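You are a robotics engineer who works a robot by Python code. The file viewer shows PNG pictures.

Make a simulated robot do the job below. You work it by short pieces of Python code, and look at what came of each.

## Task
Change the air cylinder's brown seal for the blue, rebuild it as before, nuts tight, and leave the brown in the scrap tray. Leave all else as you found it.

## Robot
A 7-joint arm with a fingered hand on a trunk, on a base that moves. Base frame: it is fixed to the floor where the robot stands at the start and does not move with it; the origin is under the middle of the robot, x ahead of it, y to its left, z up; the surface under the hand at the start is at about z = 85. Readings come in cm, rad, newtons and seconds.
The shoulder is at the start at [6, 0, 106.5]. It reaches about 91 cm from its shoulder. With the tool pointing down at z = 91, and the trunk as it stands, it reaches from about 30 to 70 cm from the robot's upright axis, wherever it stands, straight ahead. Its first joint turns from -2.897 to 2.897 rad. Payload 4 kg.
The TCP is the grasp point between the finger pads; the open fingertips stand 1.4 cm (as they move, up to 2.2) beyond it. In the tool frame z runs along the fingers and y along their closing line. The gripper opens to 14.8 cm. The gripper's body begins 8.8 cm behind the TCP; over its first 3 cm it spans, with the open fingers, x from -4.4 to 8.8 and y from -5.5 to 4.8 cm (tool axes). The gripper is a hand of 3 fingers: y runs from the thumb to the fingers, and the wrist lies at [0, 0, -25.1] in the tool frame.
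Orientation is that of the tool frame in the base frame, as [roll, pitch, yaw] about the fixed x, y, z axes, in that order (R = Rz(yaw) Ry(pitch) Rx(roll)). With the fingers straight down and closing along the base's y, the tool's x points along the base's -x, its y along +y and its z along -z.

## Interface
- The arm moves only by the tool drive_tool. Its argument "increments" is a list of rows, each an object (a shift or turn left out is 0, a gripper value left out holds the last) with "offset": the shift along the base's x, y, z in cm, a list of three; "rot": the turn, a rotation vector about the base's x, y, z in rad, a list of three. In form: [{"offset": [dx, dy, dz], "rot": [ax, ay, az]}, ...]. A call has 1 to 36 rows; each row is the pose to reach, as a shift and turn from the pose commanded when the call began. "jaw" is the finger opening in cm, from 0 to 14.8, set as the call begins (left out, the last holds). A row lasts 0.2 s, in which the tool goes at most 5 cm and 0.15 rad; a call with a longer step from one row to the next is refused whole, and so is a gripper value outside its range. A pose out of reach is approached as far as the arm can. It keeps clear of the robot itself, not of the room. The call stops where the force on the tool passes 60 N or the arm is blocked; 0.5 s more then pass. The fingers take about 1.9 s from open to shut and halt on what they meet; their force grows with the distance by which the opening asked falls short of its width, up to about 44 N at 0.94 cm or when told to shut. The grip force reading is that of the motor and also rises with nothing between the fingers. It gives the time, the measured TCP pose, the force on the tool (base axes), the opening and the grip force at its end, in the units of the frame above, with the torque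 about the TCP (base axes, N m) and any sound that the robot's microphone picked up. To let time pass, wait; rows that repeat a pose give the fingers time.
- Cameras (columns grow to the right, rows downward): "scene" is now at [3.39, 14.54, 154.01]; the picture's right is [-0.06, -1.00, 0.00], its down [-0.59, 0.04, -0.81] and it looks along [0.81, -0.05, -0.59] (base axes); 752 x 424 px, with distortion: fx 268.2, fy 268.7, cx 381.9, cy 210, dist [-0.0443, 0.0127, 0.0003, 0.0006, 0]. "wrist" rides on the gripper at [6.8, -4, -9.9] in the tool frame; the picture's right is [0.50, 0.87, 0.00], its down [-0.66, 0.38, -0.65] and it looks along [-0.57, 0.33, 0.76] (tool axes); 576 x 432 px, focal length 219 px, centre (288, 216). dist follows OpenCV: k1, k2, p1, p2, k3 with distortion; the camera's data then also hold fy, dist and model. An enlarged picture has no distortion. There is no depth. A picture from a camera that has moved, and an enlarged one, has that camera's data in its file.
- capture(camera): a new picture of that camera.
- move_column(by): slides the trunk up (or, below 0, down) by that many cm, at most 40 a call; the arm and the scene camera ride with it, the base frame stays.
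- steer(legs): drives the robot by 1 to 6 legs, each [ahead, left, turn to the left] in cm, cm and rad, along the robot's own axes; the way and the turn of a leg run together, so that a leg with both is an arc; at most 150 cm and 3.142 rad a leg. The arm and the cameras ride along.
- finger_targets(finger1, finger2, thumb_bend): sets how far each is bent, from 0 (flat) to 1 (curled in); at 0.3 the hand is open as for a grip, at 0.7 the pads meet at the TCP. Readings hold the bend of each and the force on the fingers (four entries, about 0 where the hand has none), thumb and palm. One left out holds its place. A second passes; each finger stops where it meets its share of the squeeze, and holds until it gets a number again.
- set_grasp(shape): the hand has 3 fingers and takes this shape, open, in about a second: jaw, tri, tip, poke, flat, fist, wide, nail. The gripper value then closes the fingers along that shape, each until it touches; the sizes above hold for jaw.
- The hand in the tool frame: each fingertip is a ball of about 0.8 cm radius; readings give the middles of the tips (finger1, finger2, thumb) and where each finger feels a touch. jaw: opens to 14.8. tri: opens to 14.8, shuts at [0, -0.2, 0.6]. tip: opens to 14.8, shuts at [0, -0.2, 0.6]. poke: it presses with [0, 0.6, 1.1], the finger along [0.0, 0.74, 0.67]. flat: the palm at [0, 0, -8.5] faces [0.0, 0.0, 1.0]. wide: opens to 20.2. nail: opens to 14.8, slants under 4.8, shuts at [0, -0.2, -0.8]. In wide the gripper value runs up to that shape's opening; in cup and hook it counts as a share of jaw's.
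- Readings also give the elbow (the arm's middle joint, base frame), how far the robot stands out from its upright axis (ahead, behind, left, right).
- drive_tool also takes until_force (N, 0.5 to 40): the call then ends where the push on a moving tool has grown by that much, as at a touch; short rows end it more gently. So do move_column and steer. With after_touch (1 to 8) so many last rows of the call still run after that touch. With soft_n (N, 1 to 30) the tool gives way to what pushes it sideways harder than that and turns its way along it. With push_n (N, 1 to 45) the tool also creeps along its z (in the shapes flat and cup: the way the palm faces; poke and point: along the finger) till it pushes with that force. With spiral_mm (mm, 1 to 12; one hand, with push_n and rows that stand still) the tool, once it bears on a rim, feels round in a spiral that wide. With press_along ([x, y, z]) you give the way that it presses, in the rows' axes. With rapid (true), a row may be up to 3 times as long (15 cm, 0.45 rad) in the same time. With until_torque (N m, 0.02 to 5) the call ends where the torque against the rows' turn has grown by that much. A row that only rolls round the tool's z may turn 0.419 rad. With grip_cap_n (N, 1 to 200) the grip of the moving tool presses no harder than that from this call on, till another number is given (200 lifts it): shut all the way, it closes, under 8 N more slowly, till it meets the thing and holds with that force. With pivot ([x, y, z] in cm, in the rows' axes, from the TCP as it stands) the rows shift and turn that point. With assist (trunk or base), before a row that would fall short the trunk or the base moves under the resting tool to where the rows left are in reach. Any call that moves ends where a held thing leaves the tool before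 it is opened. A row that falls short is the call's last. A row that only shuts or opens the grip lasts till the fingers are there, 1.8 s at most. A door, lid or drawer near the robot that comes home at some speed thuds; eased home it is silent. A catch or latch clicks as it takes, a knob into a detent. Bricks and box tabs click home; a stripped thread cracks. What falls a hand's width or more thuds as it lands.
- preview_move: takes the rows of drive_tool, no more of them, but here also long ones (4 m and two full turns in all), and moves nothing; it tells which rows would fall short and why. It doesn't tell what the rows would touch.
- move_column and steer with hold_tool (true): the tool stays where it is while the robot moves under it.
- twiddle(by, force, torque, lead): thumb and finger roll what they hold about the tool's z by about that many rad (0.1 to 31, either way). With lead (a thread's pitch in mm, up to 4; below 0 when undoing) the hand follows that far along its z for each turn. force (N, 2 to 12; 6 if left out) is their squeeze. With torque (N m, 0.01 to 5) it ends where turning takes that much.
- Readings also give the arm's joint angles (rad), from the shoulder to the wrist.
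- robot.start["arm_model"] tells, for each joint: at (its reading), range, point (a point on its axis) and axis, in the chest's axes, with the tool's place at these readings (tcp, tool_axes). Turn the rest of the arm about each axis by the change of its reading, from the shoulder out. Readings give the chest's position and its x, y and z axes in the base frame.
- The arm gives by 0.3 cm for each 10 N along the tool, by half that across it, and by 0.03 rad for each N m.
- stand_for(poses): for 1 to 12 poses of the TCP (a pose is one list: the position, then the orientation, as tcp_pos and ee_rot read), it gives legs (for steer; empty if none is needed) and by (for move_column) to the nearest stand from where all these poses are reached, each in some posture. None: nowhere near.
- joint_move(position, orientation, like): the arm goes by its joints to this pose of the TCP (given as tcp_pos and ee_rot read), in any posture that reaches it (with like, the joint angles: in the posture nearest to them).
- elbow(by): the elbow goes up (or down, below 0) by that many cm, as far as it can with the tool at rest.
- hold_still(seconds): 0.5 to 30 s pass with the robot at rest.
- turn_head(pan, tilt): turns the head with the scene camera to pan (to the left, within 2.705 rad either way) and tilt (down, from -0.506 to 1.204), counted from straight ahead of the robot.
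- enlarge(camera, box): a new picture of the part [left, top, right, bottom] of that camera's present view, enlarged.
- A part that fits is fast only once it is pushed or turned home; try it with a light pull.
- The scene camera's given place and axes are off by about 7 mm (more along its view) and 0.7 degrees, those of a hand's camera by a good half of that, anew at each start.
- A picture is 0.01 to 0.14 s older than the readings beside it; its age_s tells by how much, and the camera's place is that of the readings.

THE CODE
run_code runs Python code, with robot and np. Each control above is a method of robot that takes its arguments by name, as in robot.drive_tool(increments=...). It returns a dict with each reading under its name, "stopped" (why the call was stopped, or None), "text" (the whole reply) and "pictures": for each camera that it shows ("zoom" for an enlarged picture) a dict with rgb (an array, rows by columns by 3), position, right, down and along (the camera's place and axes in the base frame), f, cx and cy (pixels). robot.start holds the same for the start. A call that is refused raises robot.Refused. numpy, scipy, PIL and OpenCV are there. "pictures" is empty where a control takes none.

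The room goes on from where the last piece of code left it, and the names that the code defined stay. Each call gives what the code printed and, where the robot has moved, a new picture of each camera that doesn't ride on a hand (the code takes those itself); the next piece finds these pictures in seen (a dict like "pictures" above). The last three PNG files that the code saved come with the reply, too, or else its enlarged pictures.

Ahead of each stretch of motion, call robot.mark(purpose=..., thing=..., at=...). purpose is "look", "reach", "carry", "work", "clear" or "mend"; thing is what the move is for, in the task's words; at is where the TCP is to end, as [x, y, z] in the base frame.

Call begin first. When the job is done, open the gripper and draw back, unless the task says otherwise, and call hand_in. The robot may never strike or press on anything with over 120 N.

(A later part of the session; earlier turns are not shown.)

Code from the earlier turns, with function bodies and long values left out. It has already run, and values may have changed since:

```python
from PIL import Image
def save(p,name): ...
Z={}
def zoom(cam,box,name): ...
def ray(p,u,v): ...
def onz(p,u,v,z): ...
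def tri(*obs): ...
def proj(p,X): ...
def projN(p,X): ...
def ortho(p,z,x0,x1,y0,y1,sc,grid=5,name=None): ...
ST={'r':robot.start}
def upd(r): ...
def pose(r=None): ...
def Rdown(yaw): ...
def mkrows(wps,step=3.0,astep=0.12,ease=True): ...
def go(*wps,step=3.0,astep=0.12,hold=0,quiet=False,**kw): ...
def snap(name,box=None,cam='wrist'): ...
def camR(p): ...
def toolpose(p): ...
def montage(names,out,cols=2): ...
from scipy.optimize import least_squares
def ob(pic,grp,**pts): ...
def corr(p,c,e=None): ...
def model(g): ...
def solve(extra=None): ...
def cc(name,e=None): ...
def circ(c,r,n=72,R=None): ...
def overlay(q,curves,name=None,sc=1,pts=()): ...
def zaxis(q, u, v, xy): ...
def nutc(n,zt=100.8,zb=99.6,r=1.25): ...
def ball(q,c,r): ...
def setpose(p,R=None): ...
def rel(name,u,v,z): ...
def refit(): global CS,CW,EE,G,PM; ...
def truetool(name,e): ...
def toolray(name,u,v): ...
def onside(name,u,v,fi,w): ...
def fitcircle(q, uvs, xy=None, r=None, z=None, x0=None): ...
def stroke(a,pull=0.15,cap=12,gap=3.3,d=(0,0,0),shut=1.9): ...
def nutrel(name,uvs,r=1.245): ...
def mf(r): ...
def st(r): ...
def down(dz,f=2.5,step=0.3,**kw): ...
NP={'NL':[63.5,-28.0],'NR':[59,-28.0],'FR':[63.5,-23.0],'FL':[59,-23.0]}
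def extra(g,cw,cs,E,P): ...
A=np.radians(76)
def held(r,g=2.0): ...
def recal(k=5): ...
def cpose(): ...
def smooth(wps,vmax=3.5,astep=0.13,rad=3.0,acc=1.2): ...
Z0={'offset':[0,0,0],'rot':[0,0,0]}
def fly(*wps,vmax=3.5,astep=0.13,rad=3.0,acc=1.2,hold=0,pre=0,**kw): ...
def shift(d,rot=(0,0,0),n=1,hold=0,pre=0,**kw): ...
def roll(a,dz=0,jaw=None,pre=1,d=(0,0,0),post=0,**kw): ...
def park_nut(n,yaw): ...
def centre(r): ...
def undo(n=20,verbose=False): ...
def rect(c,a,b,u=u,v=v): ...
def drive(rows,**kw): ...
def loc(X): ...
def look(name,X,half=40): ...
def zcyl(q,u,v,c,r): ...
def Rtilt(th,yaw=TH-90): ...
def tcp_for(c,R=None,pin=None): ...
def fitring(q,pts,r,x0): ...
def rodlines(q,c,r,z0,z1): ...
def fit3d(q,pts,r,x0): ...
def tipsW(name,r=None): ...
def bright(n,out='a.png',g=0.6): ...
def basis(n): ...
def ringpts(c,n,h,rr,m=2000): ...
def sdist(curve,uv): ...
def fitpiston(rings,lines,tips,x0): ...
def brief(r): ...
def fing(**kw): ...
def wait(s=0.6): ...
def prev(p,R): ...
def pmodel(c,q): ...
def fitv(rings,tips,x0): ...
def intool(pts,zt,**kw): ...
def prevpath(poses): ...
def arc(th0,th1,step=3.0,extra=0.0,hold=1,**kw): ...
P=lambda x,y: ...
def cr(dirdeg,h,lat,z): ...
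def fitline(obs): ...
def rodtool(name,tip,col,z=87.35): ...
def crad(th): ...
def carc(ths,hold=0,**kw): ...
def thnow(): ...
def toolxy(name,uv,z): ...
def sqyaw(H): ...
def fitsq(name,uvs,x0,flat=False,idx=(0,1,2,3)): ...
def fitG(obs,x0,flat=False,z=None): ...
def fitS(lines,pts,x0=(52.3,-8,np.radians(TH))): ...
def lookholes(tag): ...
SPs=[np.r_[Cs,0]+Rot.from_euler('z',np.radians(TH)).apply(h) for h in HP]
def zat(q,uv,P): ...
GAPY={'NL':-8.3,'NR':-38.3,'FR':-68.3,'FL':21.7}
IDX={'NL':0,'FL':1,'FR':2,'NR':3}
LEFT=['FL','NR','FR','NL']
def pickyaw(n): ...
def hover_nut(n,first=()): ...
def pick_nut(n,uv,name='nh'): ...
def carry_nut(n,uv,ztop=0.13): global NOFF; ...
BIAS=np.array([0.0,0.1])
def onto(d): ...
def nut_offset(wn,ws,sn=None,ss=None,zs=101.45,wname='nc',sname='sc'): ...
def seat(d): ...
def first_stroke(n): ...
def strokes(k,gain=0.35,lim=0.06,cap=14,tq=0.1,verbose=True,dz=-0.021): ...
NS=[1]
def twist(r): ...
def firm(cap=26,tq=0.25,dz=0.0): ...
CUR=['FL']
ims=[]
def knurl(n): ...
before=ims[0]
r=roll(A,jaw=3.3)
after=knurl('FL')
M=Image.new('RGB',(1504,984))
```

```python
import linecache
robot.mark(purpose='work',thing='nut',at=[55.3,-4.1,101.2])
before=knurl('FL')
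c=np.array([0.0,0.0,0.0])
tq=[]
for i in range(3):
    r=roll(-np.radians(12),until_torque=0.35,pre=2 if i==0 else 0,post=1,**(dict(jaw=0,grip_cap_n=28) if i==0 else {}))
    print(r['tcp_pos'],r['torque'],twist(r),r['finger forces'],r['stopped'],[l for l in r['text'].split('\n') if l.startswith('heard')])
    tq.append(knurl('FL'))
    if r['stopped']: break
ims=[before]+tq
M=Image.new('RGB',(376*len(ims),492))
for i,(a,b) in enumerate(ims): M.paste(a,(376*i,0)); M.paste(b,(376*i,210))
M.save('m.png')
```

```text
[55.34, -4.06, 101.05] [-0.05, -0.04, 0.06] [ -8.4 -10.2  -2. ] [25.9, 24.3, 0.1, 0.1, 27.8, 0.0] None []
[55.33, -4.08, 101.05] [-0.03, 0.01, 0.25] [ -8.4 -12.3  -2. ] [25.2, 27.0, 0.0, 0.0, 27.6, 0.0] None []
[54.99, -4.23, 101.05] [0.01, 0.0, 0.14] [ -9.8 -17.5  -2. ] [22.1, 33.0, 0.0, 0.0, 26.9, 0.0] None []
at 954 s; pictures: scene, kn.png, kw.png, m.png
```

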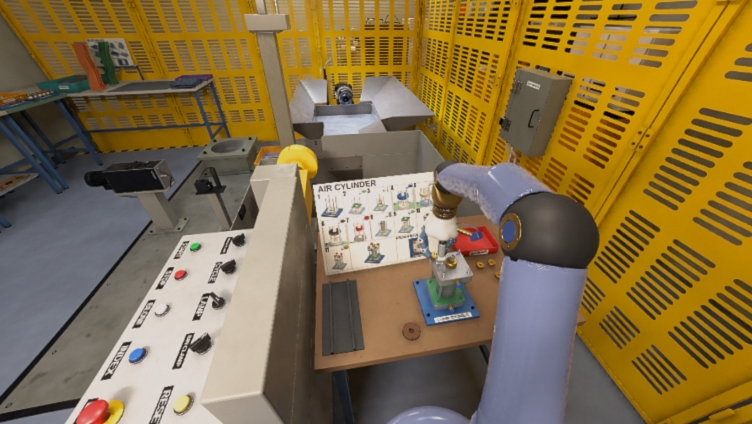

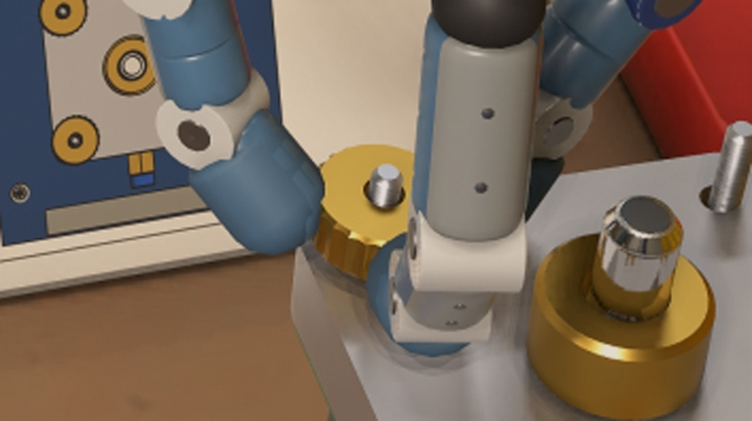

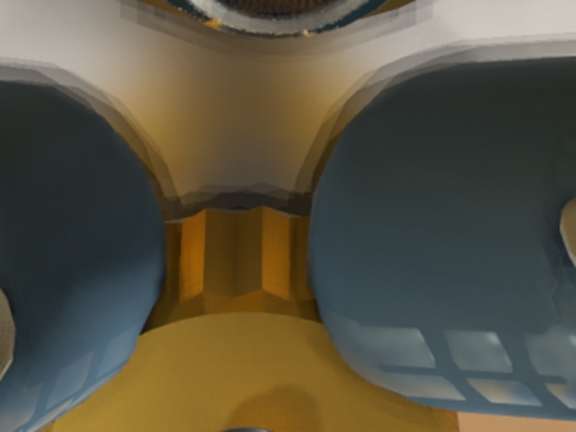

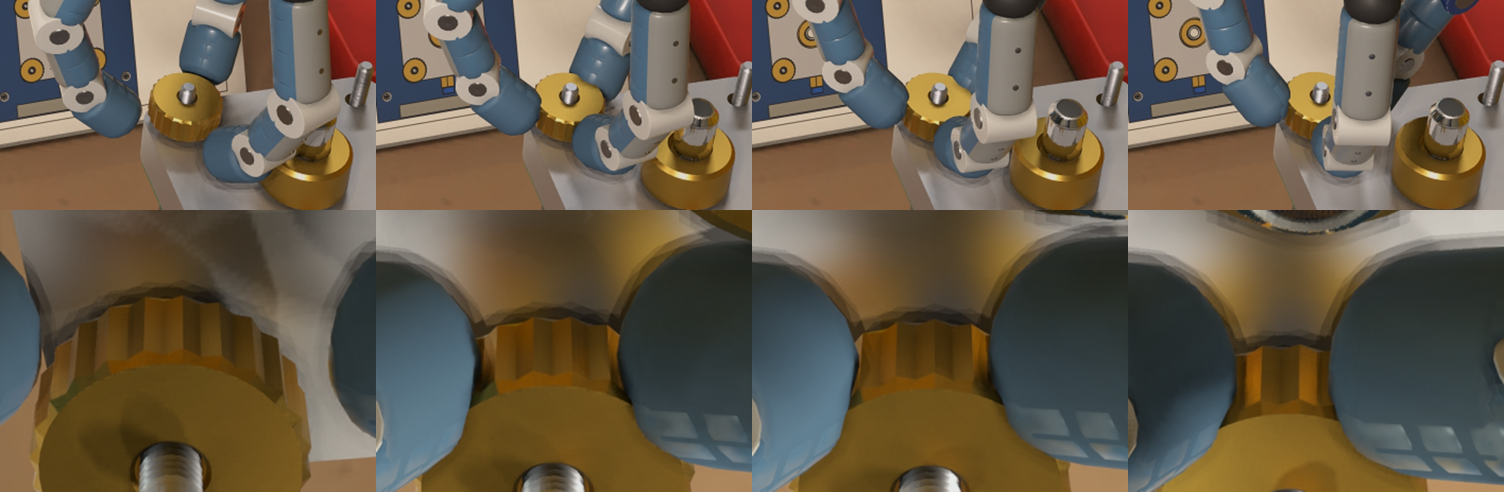

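```python
LEFT.remove('FL')
robot.mark(purpose='clear',thing='nut',at=[55.3,-4.2,106])
r=drive([Z0]*2,jaw=3.4,grip_cap_n=12); brief(r); print(twist(r),r['finger forces'],cpose()[0],pose()[0])
p0,R0=cpose()
r=hover_nut('NR',first=[([p0[0],p0[1],107],R0),([p0[0]+1.5,p0[1]-8,108],Rdown(0))])
print(cpose()[0],pose()[0],toolpose(Z['nh'])[0])
```

```text
t 956.2 pos [55.05, -4.21, 100.96] cmd [ 55.29  -4.23 101.06] rot [-3.137, -0.004, -2.732] F [-0.1, 0.5, -0.5] [-3.05 -0.68 -0.18] gap 3.54 [0.0, 0.0, 0.1, 0.1, 0.1, 0.0] stop 
[ 0.  -1.5 -1.4] [0.0, 0.0, 0.1, 0.1, 0.1, 0.0] [ 55.294  -4.232 101.06 ] [ 55.05  -4.21 100.96]
yaw 10 clear 1.0349925518018916
t 959.7 pos [58.8, -27.9, 89.52] cmd [ 58.83 -28.07  89.2 ] rot [3.138, -0.003, -2.969] F [-0.1, 0.3, 1.4] None gap 3.95 [0.0, 0.1, 0.0, 0.1, 0.1, 0.0] stop 
mean None tips [[2.37, 1.39, 0.63], [-2.34, 1.43, 0.6], [0.01, -2.76, 0.57]] touch None
[ 58.835 -28.069  89.2  ] [ 58.8  -27.9   89.52] [ 58.731 -27.981  89.456]
at 960 s; pictures: scene, nh.png
```

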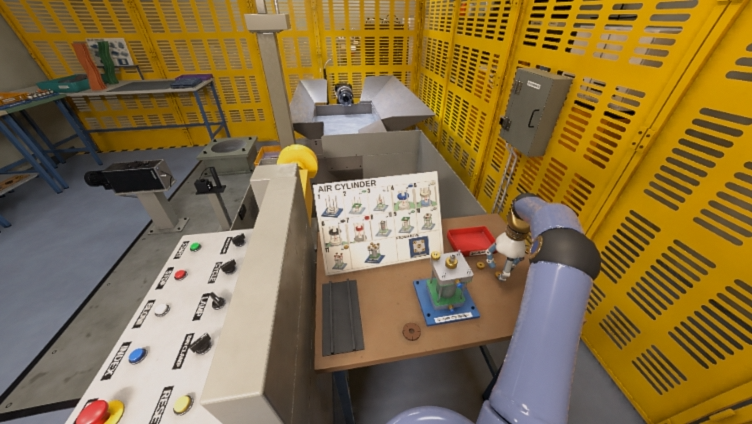

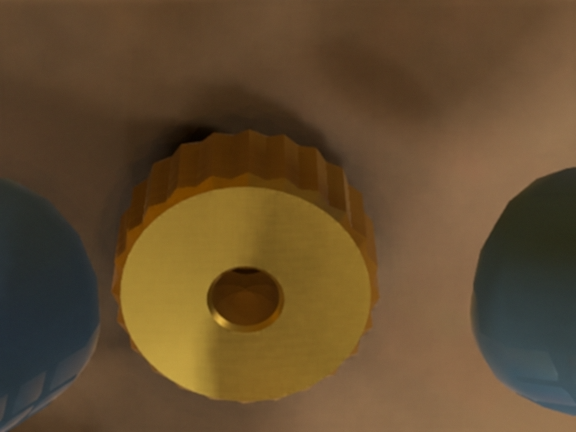

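```python
recal(1)
r=pick_nut('NR',(245.5,299))
```

```text
recal [-0.035  0.169  0.32 ] [ 0.003  0.004 -0.002]
nut [ 58.807 -28.287  86.538] off [-0.037 -0.322  2.917] z 89.48780283138174
t 960.8 pos [59.03, -28.21, 86.55] cmd [ 58.93 -28.28  86.68] rot [3.139, -0.003, -2.969] F [0.4, -0.3, 1.1] None gap 3.96 [0.2, 0.5, 0.1, 0.0, 0.2, 0.1] stop 
t 961.9 pos [59.0, -28.2, 86.6] cmd [ 58.93 -28.28  86.68] rot [3.139, -0.001, -2.969] F [0.2, 0.3, 1.6] [-0.01  0.01  1.92] gap 2.35 [2.1, 2.0, 0.0, 0.0, 0.5, 0.0] stop 
mean [-0.01  0.01  1.92] tips [[1.72, 1.05, 0.56], [-1.81, 0.99, 0.57], [0.01, -1.89, 0.56]] touch [[1.42, 0.91, 1.09], [-1.41, 0.8, 0.99], [-0.02, -1.3, 0.69]]
centre [-0.07   0.234  0.   ]
at 962 s; pictures: scene, na.png
```

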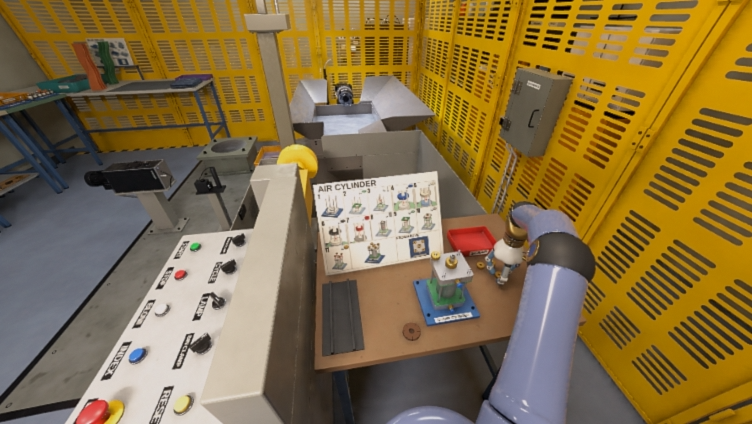

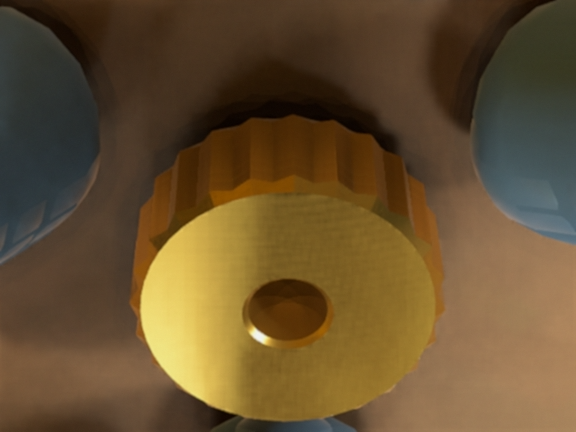

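```python
r=drive([{'offset':[0,0,0.06]}]*2); brief(r); st(r); print('centre',centre(r))
if held(r) and np.linalg.norm(centre(r))<0.3:
    n='NR'
    robot.mark(purpose='carry',thing='nut',at=[float(SPs[IDX[n]][0]),float(SPs[IDX[n]][1]),101.6])
    r=drive([{'offset':[0,0,z]} for z in (0.3,0.9,1.7,2.4)]); brief(r); st(r)
snap('nb',[250,165,334,228])
```

```text
t 962.4 pos [59.11, -28.25, 86.47] cmd [ 58.93 -28.28  86.74] rot [3.139, -0.003, -2.969] F [0.0, -0.4, 0.8] None gap 2.38 [10.8, 10.1, 0.1, 0.1, 10.1, 0.0] stop 
mean None tips [[1.65, 0.86, 0.52], [-1.66, 0.94, 0.52], [0.04, -1.7, 0.46]] touch [[1.02, 0.8, 0.53], [-1.15, 0.74, 0.53], [0.04, -1.29, 0.46]]
centre [0.04  0.032 0.   ]
t 963.6 pos [58.82, -28.35, 88.79] cmd [ 58.93 -28.28  89.14] rot [3.139, -0.001, -2.971] F [-0.4, -0.1, -1.4] None gap 2.39 [10.4, 9.7, 0.0, 0.0, 9.5, 0.0] stop 
mean None tips [[1.65, 0.86, 0.52], [-1.66, 0.94, 0.52], [0.04, -1.7, 0.46]] touch [[1.06, 0.83, 0.5], [-1.12, 0.91, 0.51], [0.06, -1.2, 0.53]]
at 964 s; pictures: scene, nb.png
```

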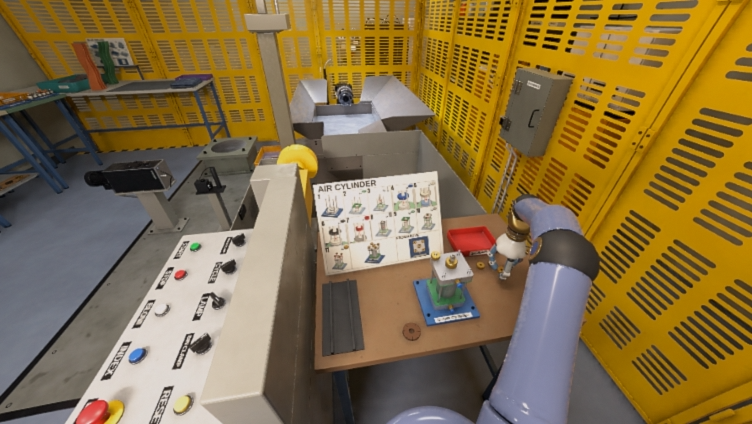

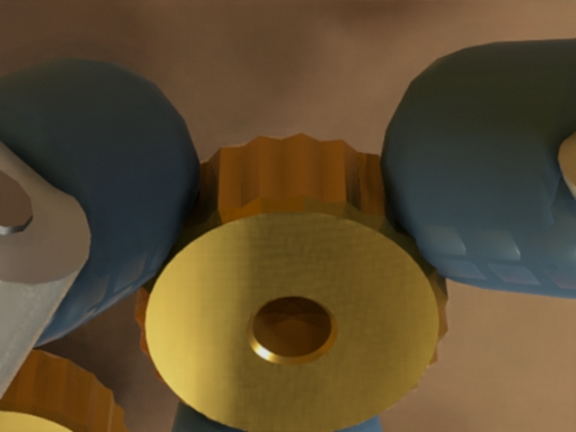

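```python
pt,_=toolpose(Z['na']); q=cc('na')
print(fitcircle(q,[(141,312),(435,312),(288,194),(288,420)],z=86.57,x0=[pt[0],pt[1],1.2]),pt)
pt,_=toolpose(Z['nb']); q=cc('nb')
print(fitcircle(q,[(146,328),(439,328),(293,212),(180,398),(405,397)],r=1.13,x0=[pt[0],pt[1],pt[2]]),pt)
print(np.linalg.norm(onz(q,146,328,pt[2]+0.07)-onz(q,439,328,pt[2]+0.07))/2)
```

```text
((array([ 58.824, -28.395]), np.float64(1.2319390486413584), 86.57), array([ 0.006,  0.006, -0.006, -0.006])) [ 59.075 -28.321  86.409]
((array([ 58.264, -28.726]), 1.13, np.float64(89.94038538765395)), array([-0.002, -0.004,  0.002,  0.   ,  0.003])) [ 58.979 -28.298  88.854]
1.2560412669067123
at 964 s; pictures: none, as the robot has not moved
```

```python
ZT=[-0.22]
def nut_offset(wn,ws,sn=None,ss=None,zs=101.45,wname='nc',sname='sc'):
    pt,_=toolpose(Z[wname]); zn=(pt[2]+pose()[0][2])/2-ZT[0]; qw=cc(wname); qs=cc(sname); zw=pt[2]-ZT[0]
    def f(x):
        out=list((onz(qw,*ws,zw+x[2])-onz(qw,*wn,zw))[:2]-x[:2])
        if sn is not None: out+=list(0.6*((onz(qs,*ss,zn+x[2])-onz(qs,*sn,zn))[:2]-x[:2]))
        return out+[0.25*(zn+x[2]-zs)]
    s=least_squares(f,[0,0,-3]); print('offset',s.x,np.round(s.fun,2),'zn',zn); return s.x+[0,0,101.45-zs]
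def carry_nut(n,uv):
    global NOFF
    q=cc('nb'); pt,Rt_=toolpose(Z['nb']); NOFF=Rt_.inv().apply(onz(q,*uv,pt[2]-ZT[0])-pt); print('nut in tool',NOFF)
    R=Rdown(GAPY[n]+38); tg=SPs[IDX[n]]-R.apply([NOFF[0],NOFF[1],0])+np.r_[-BIAS,0]; p0,R0=cpose()
    r=fly(([p0[0],p0[1],97],R0),([p0[0]*0.7+tg[0]*0.3,p0[1]*0.7+tg[1]*0.3,105.8],R),([tg[0],tg[1],105.8],R),([tg[0],tg[1],104.3],R),vmax=3,acc=0.7,rad=3,hold=2); st(r)
    snap('nc',[250,115,334,228]); sceneat('sc',n); return r
def sceneat(name,n,z=102,h=16):
    q=cc(dict(robot.capture(camera='scene')['pictures']['scene'],cam='scene')); uv=proj(q,np.r_[SPs[IDX[n]][:2],z]); return snap(name,[uv[0]-h*1.4,uv[1]-h,uv[0]+h*1.4,uv[1]+h],cam='scene')
r=carry_nut('NR',(293,330))
```

```text
nut in tool [ 0.176  0.07  -0.22 ]
t 967.2 pos [49.47, -12.04, 104.2] cmd [ 49.36 -12.08 104.3 ] rot [-3.136, 0.001, 3.134] F [-1.0, -0.3, -0.1] [ 0.09  0.18 -0.25] gap 2.39 [10.6, 10.3, 0.0, 0.0, 8.7, 0.0] stop 
mean [ 0.09  0.18 -0.25] tips [[1.65, 0.86, 0.52], [-1.57, 1.03, 0.51], [0.04, -1.7, 0.46]] touch [[1.07, 0.8, 0.52], [-1.22, 0.84, 0.54], [0.02, -1.16, 0.49]]
at 967 s; pictures: scene, nc.png, sc.png
```

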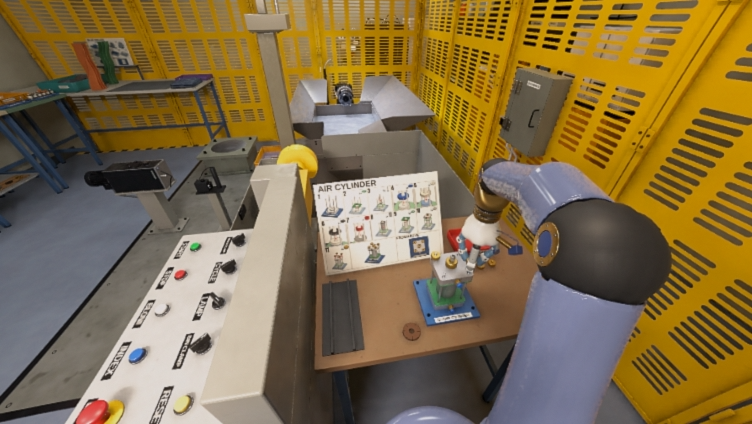

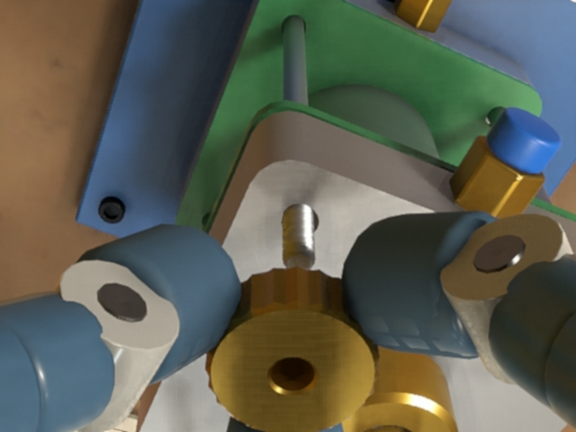

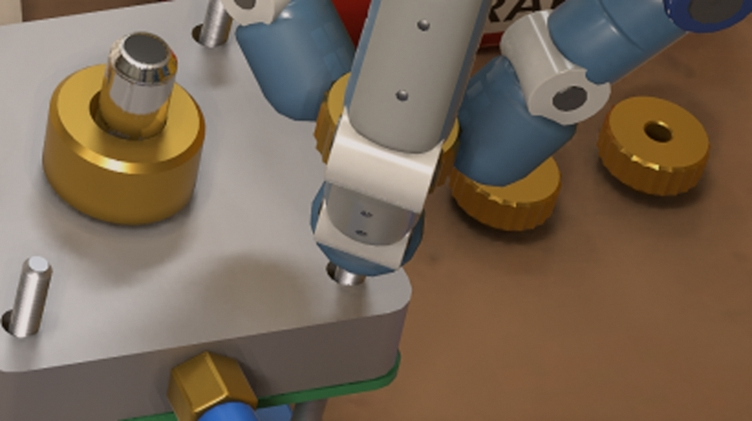

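```python
d=nut_offset((292,376),(299,262))
d2=nut_offset((292,376),(298,218),zs=99.5)
print(toolpose(Z['nc'])[0],pose()[0],SPs[3])
snap('nz',[275,155,315,195])
```

```text
offset [-0.228  0.029 -2.916] [ 0. -0.  0.] zn 104.36603717494583
offset [-0.04   0.143 -4.866] [0. 0. 0.] zn 104.36603717494583
[ 49.432 -12.    104.092] [ 49.47 -12.04 104.2 ] [ 49.185 -11.911   0.   ]
at 967 s; pictures: nz.png
```

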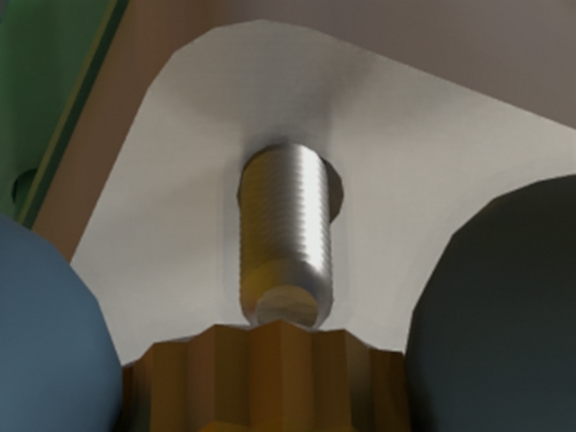

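```python
qs=cc('sc'); a=onz(qs,387.5,130,103.85); b=onz(qs,349,272,99.5); v=(a-qs['position'] if 'position' in qs else a)[:2]; v/=np.linalg.norm(v); nrm=np.array([-v[1],v[0]]); print(a,b,'side',(b-a)[:2]@nrm,nrm)
d=np.array([-0.17,0.03,-2.9]); print(d[:2]@nrm)
def onto(d,n):
    p0,_=cpose(); H=-d[2]-1.57
    r=fly(p0+[d[0],d[1],-(H-0.35)],vmax=0.8,acc=0.6,hold=2); st(r)
    snap('nc',[250,125,334,228]); sceneat('sc',n); return r
```

```text
[ 49.479 -11.962 103.85 ] [ 49.543 -12.085  99.5  ] side -0.07585145112669613 [0.494 0.869]
-0.057910466235949594
at 967 s; pictures: none, as the robot has not moved
```

```python
def place(d,n,f=3.5):
    H=-d[2]-1.57
    rows=[{'offset':[float(d[0])*0.6,float(d[1])*0.6,-0.4]},{'offset':[float(d[0]),float(d[1]),-(H-0.45)]}]
    rows+=[{'offset':[float(d[0]),float(d[1]),-(H-0.45)-0.18*k]} for k in range(1,14)]
    r=drive(rows,until_force=f); brief(r); st(r); print(r['torque'],centre(r))
    snap('nd',[250,150,334,228]); sceneat('sd',n,z=101,h=13); return r
r=place(d,'NR')
```

```text
t 970.0 pos [49.17, -12.12, 101.89] cmd [ 49.19 -12.05 101.89] rot [-3.136, -0.001, 3.134] F [-1.3, 0.3, -0.9] None gap 2.38 [11.0, 10.3, 0.0, 0.0, 8.8, 0.0] stop stopped in row 12: the force on the tool changed by as much as was ask
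mean None tips [[1.62, 1.0, 0.46], [-1.57, 1.03, 0.51], [0.0, -1.6, 0.54]] touch [[1.18, 0.86, 0.49], [-1.07, 0.84, 0.55], [0.03, -1.06, 0.57]]
[0.0, 0.03, -0.02] [-0.059  0.227  0.   ]
at 970 s; pictures: scene, nd.png, sd.png
```

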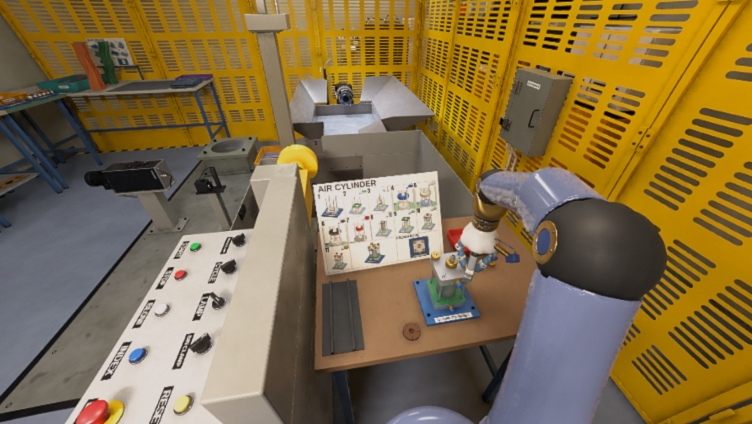

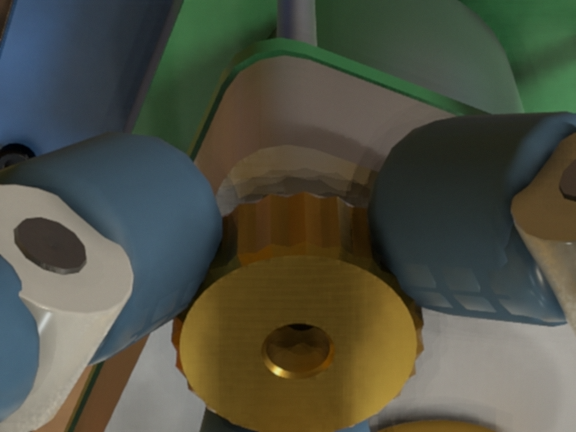

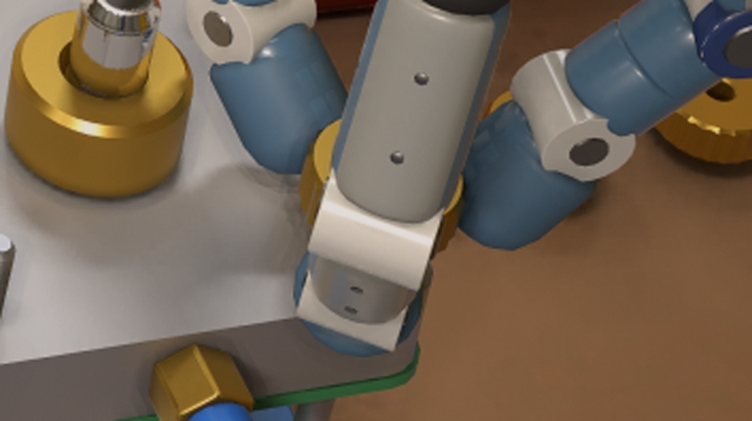

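```python
rows=[{'offset':[-0.06,0.14,-0.15*k]} for k in range(0,8)]
r=drive(rows,until_force=5); brief(r); st(r); print(r['torque'],centre(r))
snap('nd',[250,150,334,228]); print(toolpose(Z['nd'])[0])
```

```text
t 972.1 pos [49.18, -12.02, 101.2] cmd [ 49.13 -11.91 101.2 ] rot [-3.136, 0.001, 3.134] F [-0.3, -0.6, 1.7] None gap 2.26 [9.5, 9.5, 0.1, 0.0, 9.1, 0.0] stop stopped in row 8: the force on the tool changed by as much as was aske
mean None tips [[1.52, 0.74, 0.52], [-1.48, 0.82, 0.51], [0.03, -1.48, 0.5]] touch [[1.18, 0.67, 0.5], [-1.18, 0.74, 0.49], [-0.02, -1.2, 0.51]]
[0.0, 0.01, 0.03] [0.018 0.118 0.   ]
[ 49.232 -11.959 101.256]
at 972 s; pictures: scene, nd.png
```

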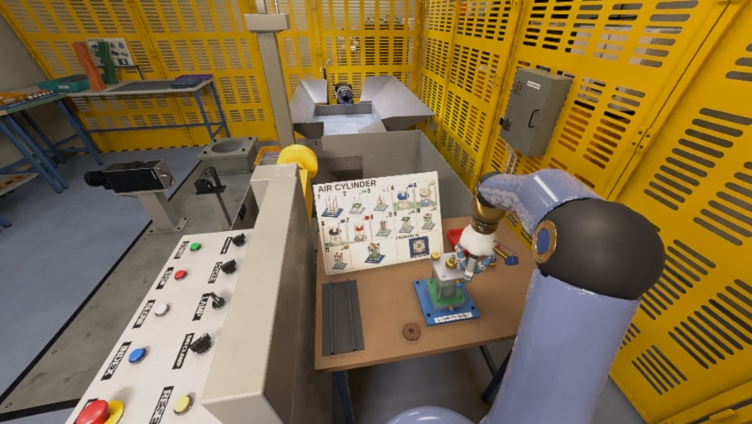

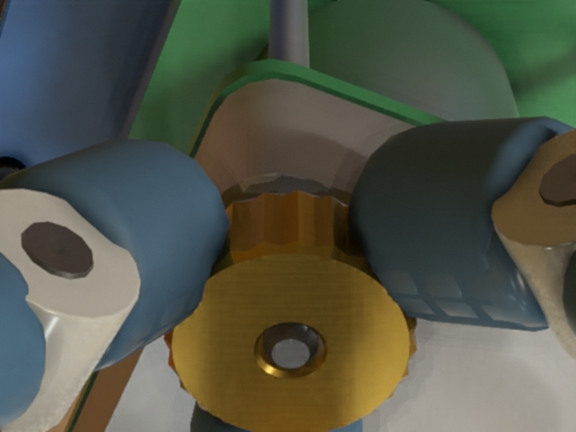

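```python
NS[0]=1; CUR[0]='NR'
r=first_stroke('NR')
r=strokes(1,gain=0.9,lim=0.3,dz=0.0)
r=strokes(3,dz=0.0)
snap('nd',[250,150,334,228])
```

```text
first [49.07, -11.93, 101.32] [-3.1, 0.3, 3.5] [-0.03, 0.03, 0.03] [0.054 0.083 0.   ] None []
2 [49.19, -11.65, 101.23] [1.0, 0.8, 0.6] -0.01 [-0.1 -0.1] 8.1 0.8 None None []
3 [49.12, -11.61, 101.19] [-0.7, 2.3, 0.2] -0.01 [ 0.17 -0.23] 9.6 0.1 None None []
4 [49.12, -11.93, 101.24] [-0.9, -0.8, 0.9] -0.02 [0.07 0.02] 11.2 0.1 None None []
5 [49.14, -11.95, 101.27] [-3.0, -3.6, -0.9] 0.06 [0.07 0.04] 13.5 0.2 None None []
at 990 s; pictures: scene, nd.png
```

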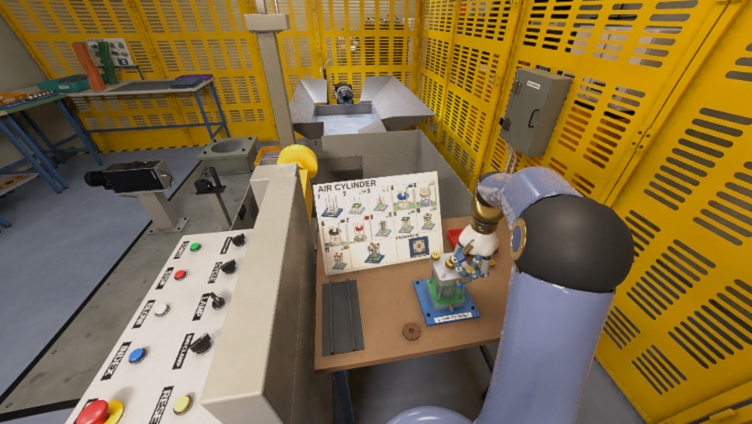

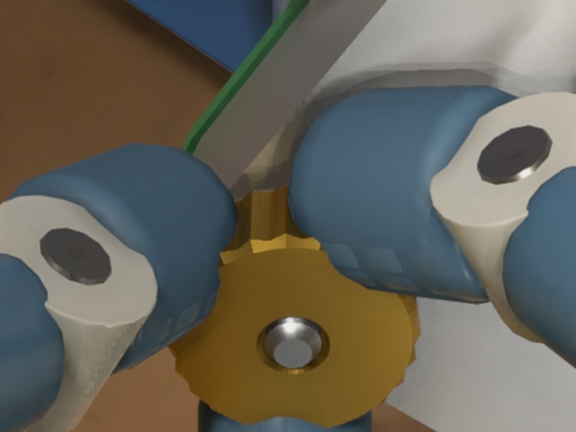

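```python
print(twist(ST['r']),ST['r']['fingertips'],ST['r']['finger forces'],ST['r']['touch'])
r=strokes(9,dz=0.0,cap=12)
print(twist(r))
snap('nd',[250,150,334,228]); sceneat('sd',CUR[0],z=101,h=10)
```

```text
[-29.2  -1.6   2. ] [[1.44, 0.02, 0.48], [-1.27, 0.78, 0.55], [0.05, -1.4, 0.49]] [13.5, 12.2, 0.0, 0.0, 12.6, 0.0] [[1.32, 0.12, 0.51], [-1.11, 0.7, 0.55], [0.01, -1.22, 0.54]]
6 [49.12, -11.72, 101.23] [-0.6, 0.2, -0.7] 0.11 [ 0.12 -0.01] 8.6 0.1 None None []
[-9.6 -8.7  1.1]
at 995 s; pictures: scene, nd.png, sd.png
```

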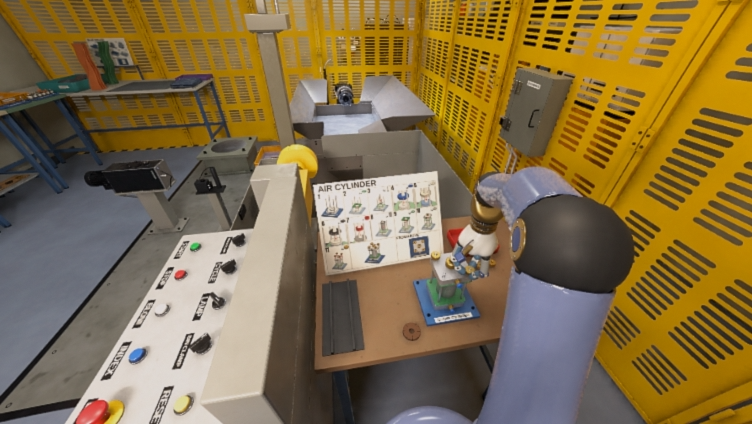

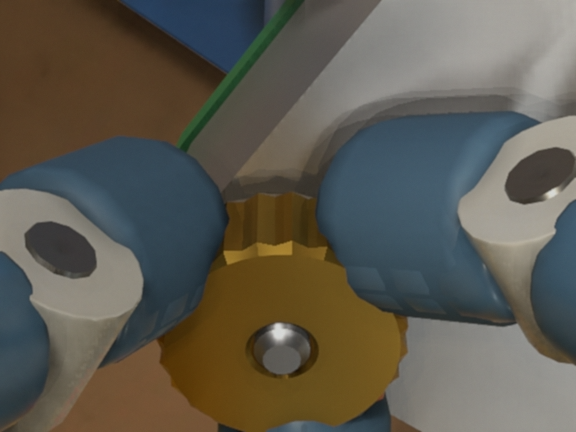

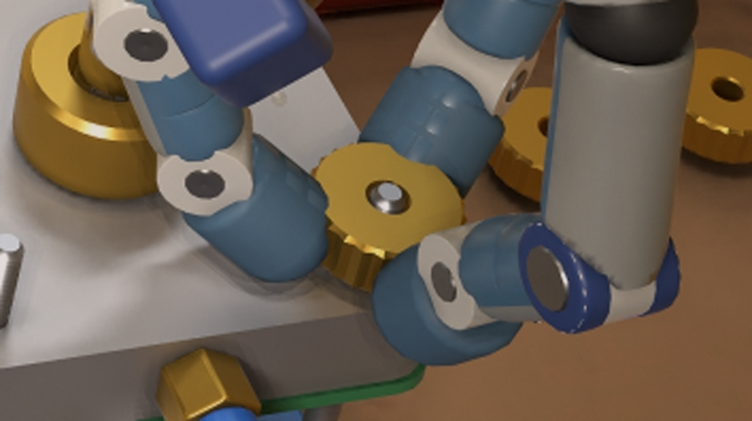

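```python
print(ST['r']['text'])
r=roll(A/2,jaw=3.3); print(twist(r),r['finger forces'],r['tcp_pos'],cpose()[0])
a=snap('nd',[262,170,322,215]); b=sceneat('sd',CUR[0],z=101,h=6)
ortho(cc('sd'),101.35,47,51.5,-14,-9.5,120,name='a.png')
```

```text
time: 994.7
tcp_pos: [49.12, -11.72, 101.23]
ee_rot: [-3.135, 0.003, 1.807]
ft_force: [-0.6, 0.2, -0.7]
torque: [-0.02, -0.01, 0.11]
finger_gap: 2.01
finger_force: 11.7
shape: tip
bend: [0.67, 0.66, 0.65]
finger forces: [8.6, 12.0, 0.0, 0.0, 10.2, 0.0]
fingertips: [[1.4, 0.52, 0.53], [-1.25, 1.0, 0.36], [0.03, -1.54, 0.54]]
touch: [[1.21, 0.4, 0.48], [-1.11, 0.81, 0.44], [0.0, -1.16, 0.5]]
joint angles: [0.271, 0.34, 0.009, 1.73, -0.009, 1.075, -0.496]
elbow: [20.21, -3.97, 138.54]
joints allow a turn about the tool's z of: [4.363, -3.316]
trunk travel left (down, up): [-51.5, 7.5]
robot x, y, heading: [-0.09, 0.24, -0.003]
stands out: [54.2, 28.5, 32.8, 26.1]
chest position: [-0.09, 0.09, 108.02]
chest axes: [[1.0, 0.0001, -0.0001], [-0.0001, 1.0, -0.0001], [0.0001, 0.0001, 1.0]]
head pan, tilt: [-0.059, 0.632]
[-0.2  0.9 -1. ] [0.2, 0.1, 0.0, 0.0, 0.0, 0.0] [49.2, -11.7, 101.14] [ 49.125 -11.791 101.18 ]
at 997 s; pictures: scene, nd.png, sd.png, a.png
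```

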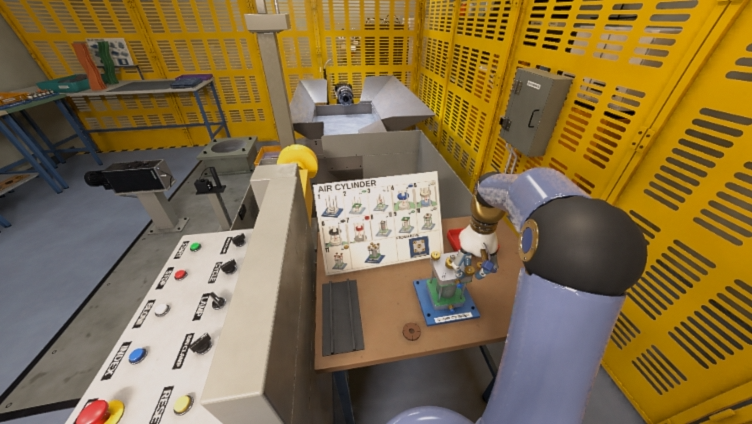

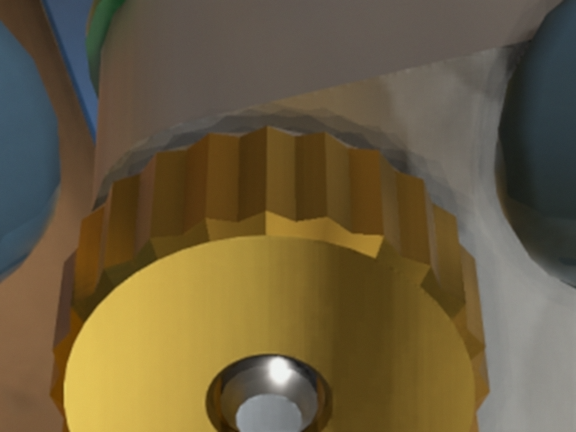

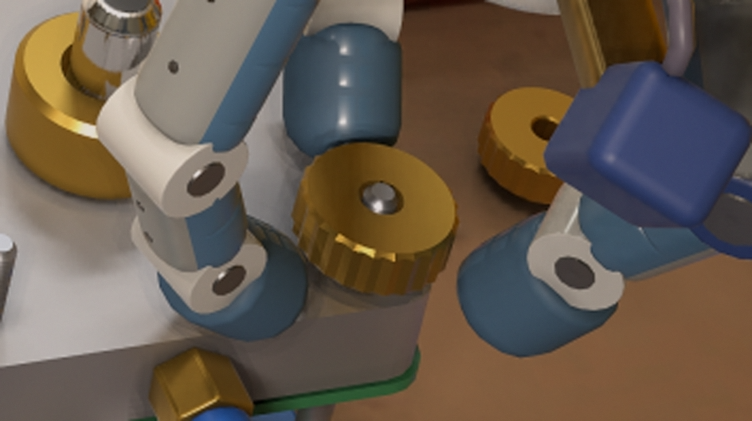

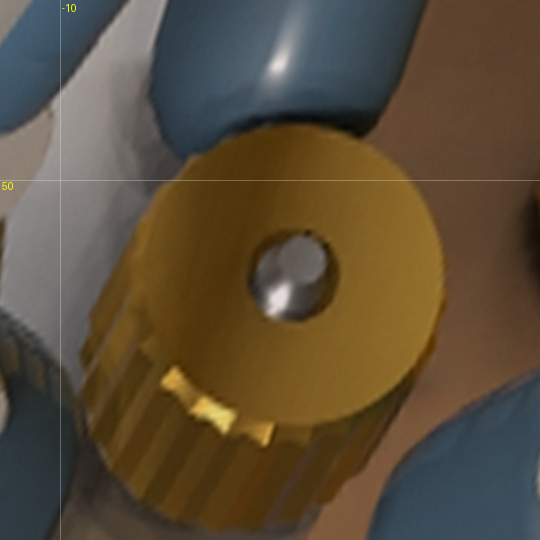

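```python
r=roll(A/2,pre=0); r=roll(-A,jaw=0,grip_cap_n=14); NS[0]+=1
print(NS[0],r['tcp_pos'],r['ft_force'],r['torque'],twist(r),centre(r))
def strokes(k,gain=0.35,lim=0.06,cap=14,tq=0.13,dz=0.0):
    r=ST['r']
    for i in range(k):
        c=centre(r); d=c*gain; nd=np.linalg.norm(d); d=d*min(1,lim/max(nd,1e-6)) if np.linalg.norm(c)>0.07 else np.zeros(3)
        r1=roll(A,jaw=3.3,d=d)
        r=roll(-A,jaw=0,grip_cap_n=cap,dz=dz); NS[0]+=1
        h=[l for l in (r1['text']+'\n'+r['text']).split('\n') if l.startswith('heard')]
        print(NS[0],r['tcp_pos'],r['ft_force'],r['torque'][2],np.round(centre(r)[:2],2),twist(r),r['finger forces'][0],max(r1['finger forces']),r1['stopped'],r['stopped'],h)
        if r['stopped'] or r1['stopped'] or h or r['torque'][2]>tq: break
    return r
r=strokes(6)
a=snap('nd',[250,150,334,228]); b=sceneat('sd',CUR[0],z=101,h=6)
```

```text
7 [49.16, -11.81, 101.27] [0.6, -2.8, 0.0] [-0.04, -0.02, 0.05] [-11.4   0.3   2.7] [ 0.013 -0.015  0.   ]
8 [49.18, -11.61, 101.35] [1.7, 2.5, 0.4] 0.05 [-0.08 -0.15] [ 6.3 -0.6 -1.4] 6.2 0.2 None None []
9 [49.14, -11.8, 101.15] [-2.9, 3.1, 0.8] 0.07 [ 0.   -0.07] [-4.1  1.6 -1.8] 11.7 0.1 None None []
10 [49.14, -11.81, 101.24] [0.0, 3.2, 0.4] 0.18 [ 0.02 -0.12] [ -9.9 -18.5  -1.1] 11.4 0.1 None None []
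at 1012 s; pictures: scene, nd.png, sd.png
```

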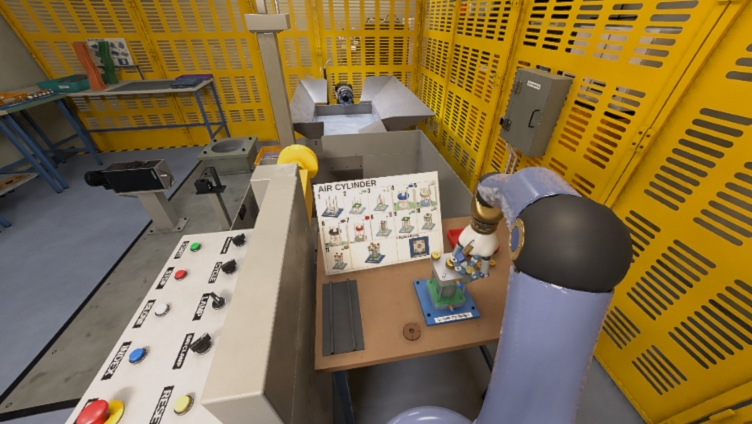

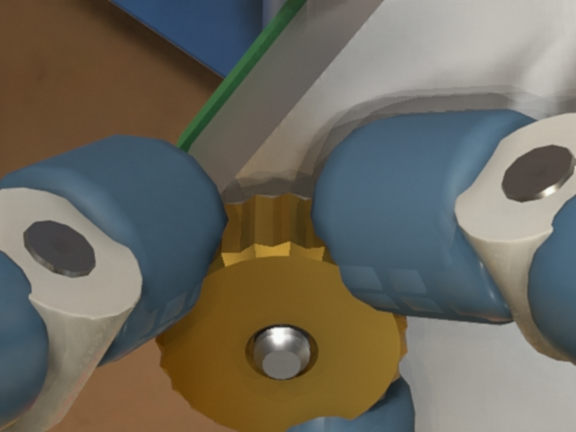

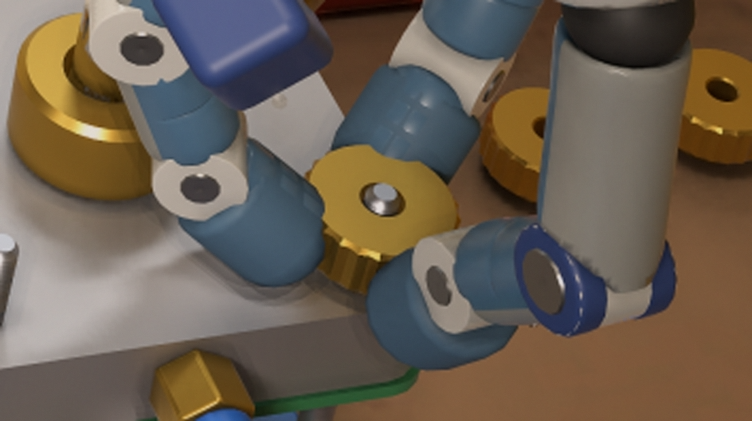

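```python
s=snap('s_h',[424,243,480,287],cam='scene')
print(Z['s160']['position'],s['position'],Z['s160']['along'],s['along'],Z['s160']['f'],s['f'])
Image.fromarray(Z['s160']['rgb']).save('a.png')
snap('w_h')
```

```text
[  3.35  14.55 155.55] [  3.39  14.58 155.55] [ 0.806 -0.049 -0.59 ] [ 0.806 -0.049 -0.59 ] 2532.6 2532.6
at 1012 s; pictures: s_h.png, a.png, w_h.png
```

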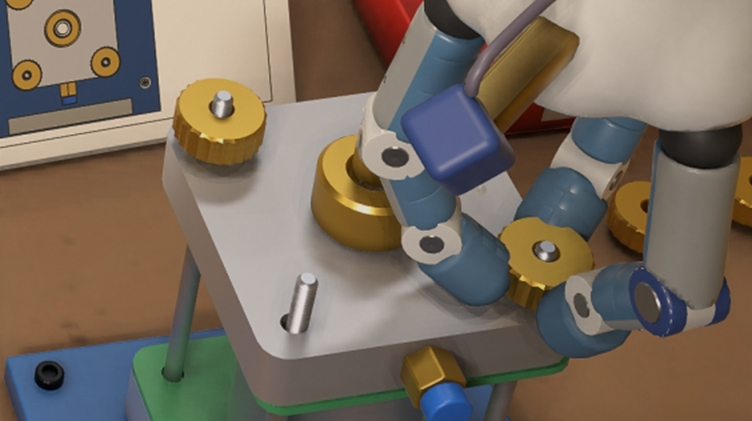

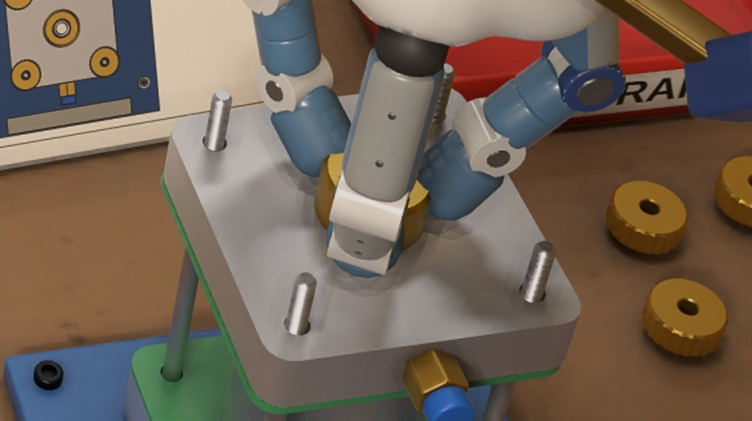

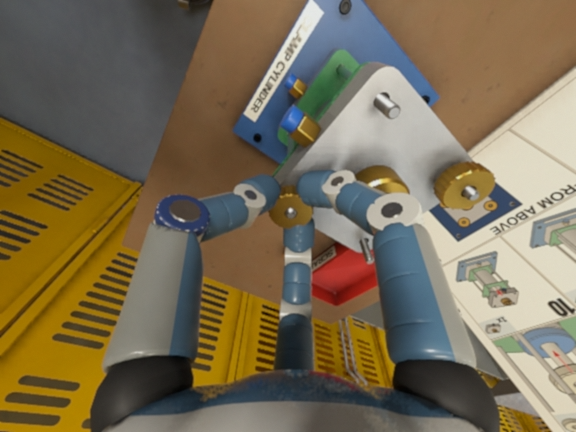

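```python
import cv2
A0=Z['s160']['rgb'];A1=Z['s_h']['rgb']
def match(A0,A1,u,v,h=14,s=14):
    a=cv2.cvtColor(A0,cv2.COLOR_RGB2GRAY).astype(np.float32); b=cv2.cvtColor(A1,cv2.COLOR_RGB2GRAY).astype(np.float32)
    t=a[max(v-h,0):v+h+1,u-h:u+h+1]; v0=max(v-h-s,0); u0=max(u-h-s,0); w=b[v0:v+h+s+1,u0:u+h+s+1]
    t=cv2.resize(t,None,fx=4,fy=4,interpolation=cv2.INTER_CUBIC); w=cv2.resize(w,None,fx=4,fy=4,interpolation=cv2.INTER_CUBIC)
    m=cv2.matchTemplate(w,t,cv2.TM_CCOEFF_NORMED); _,mx,_,l=cv2.minMaxLoc(m); return round(u0+l[0]/4-(u-h),2),round(v0+l[1]/4-max(v-h,0),2),round(mx,2)
for nme,(u,v) in dict(bolt=(48,375),sheet=(105,62),sheet2=(146,83),studfoot=(172,372),NLtip=(304,283),FLcorner=(172,135),NLcorner=(275,356),port=(420,372),cap=(447,398),NRtip=(544,247),gask=(275,402)).items(): print(nme,match(A0,A1,u,v))
M=Image.new('RGB',(1500,1000))
for i,A_ in enumerate([A0,A1]): M.paste(Image.fromarray(A_[255:421,240:600]).resize((1080,498),Image.BICUBIC),(0,500*i)); M.paste(Image.fromarray(A_[80:246,140:280]).resize((420,498),Image.BICUBIC),(1080,500*i))
M.save('m.png')
```

```text
bolt (1.0, 0.25, 0.99)
sheet (1.0, 0.0, 0.99)
sheet2 (1.0, 0.0, 0.99)
studfoot (1.0, 0.25, 0.98)
NLtip (1.0, 2.75, 0.7)
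FLcorner (-12.25, 2.75, 0.73)
NLcorner (-4.5, -1.5, 0.98)
port (-2.5, -3.75, 0.93)
cap (-2.75, -4.0, 0.98)
NRtip (11.25, 10.5, 0.41)
gask (1.5, 1.25, 0.88)
at 1012 s; pictures: m.png
```

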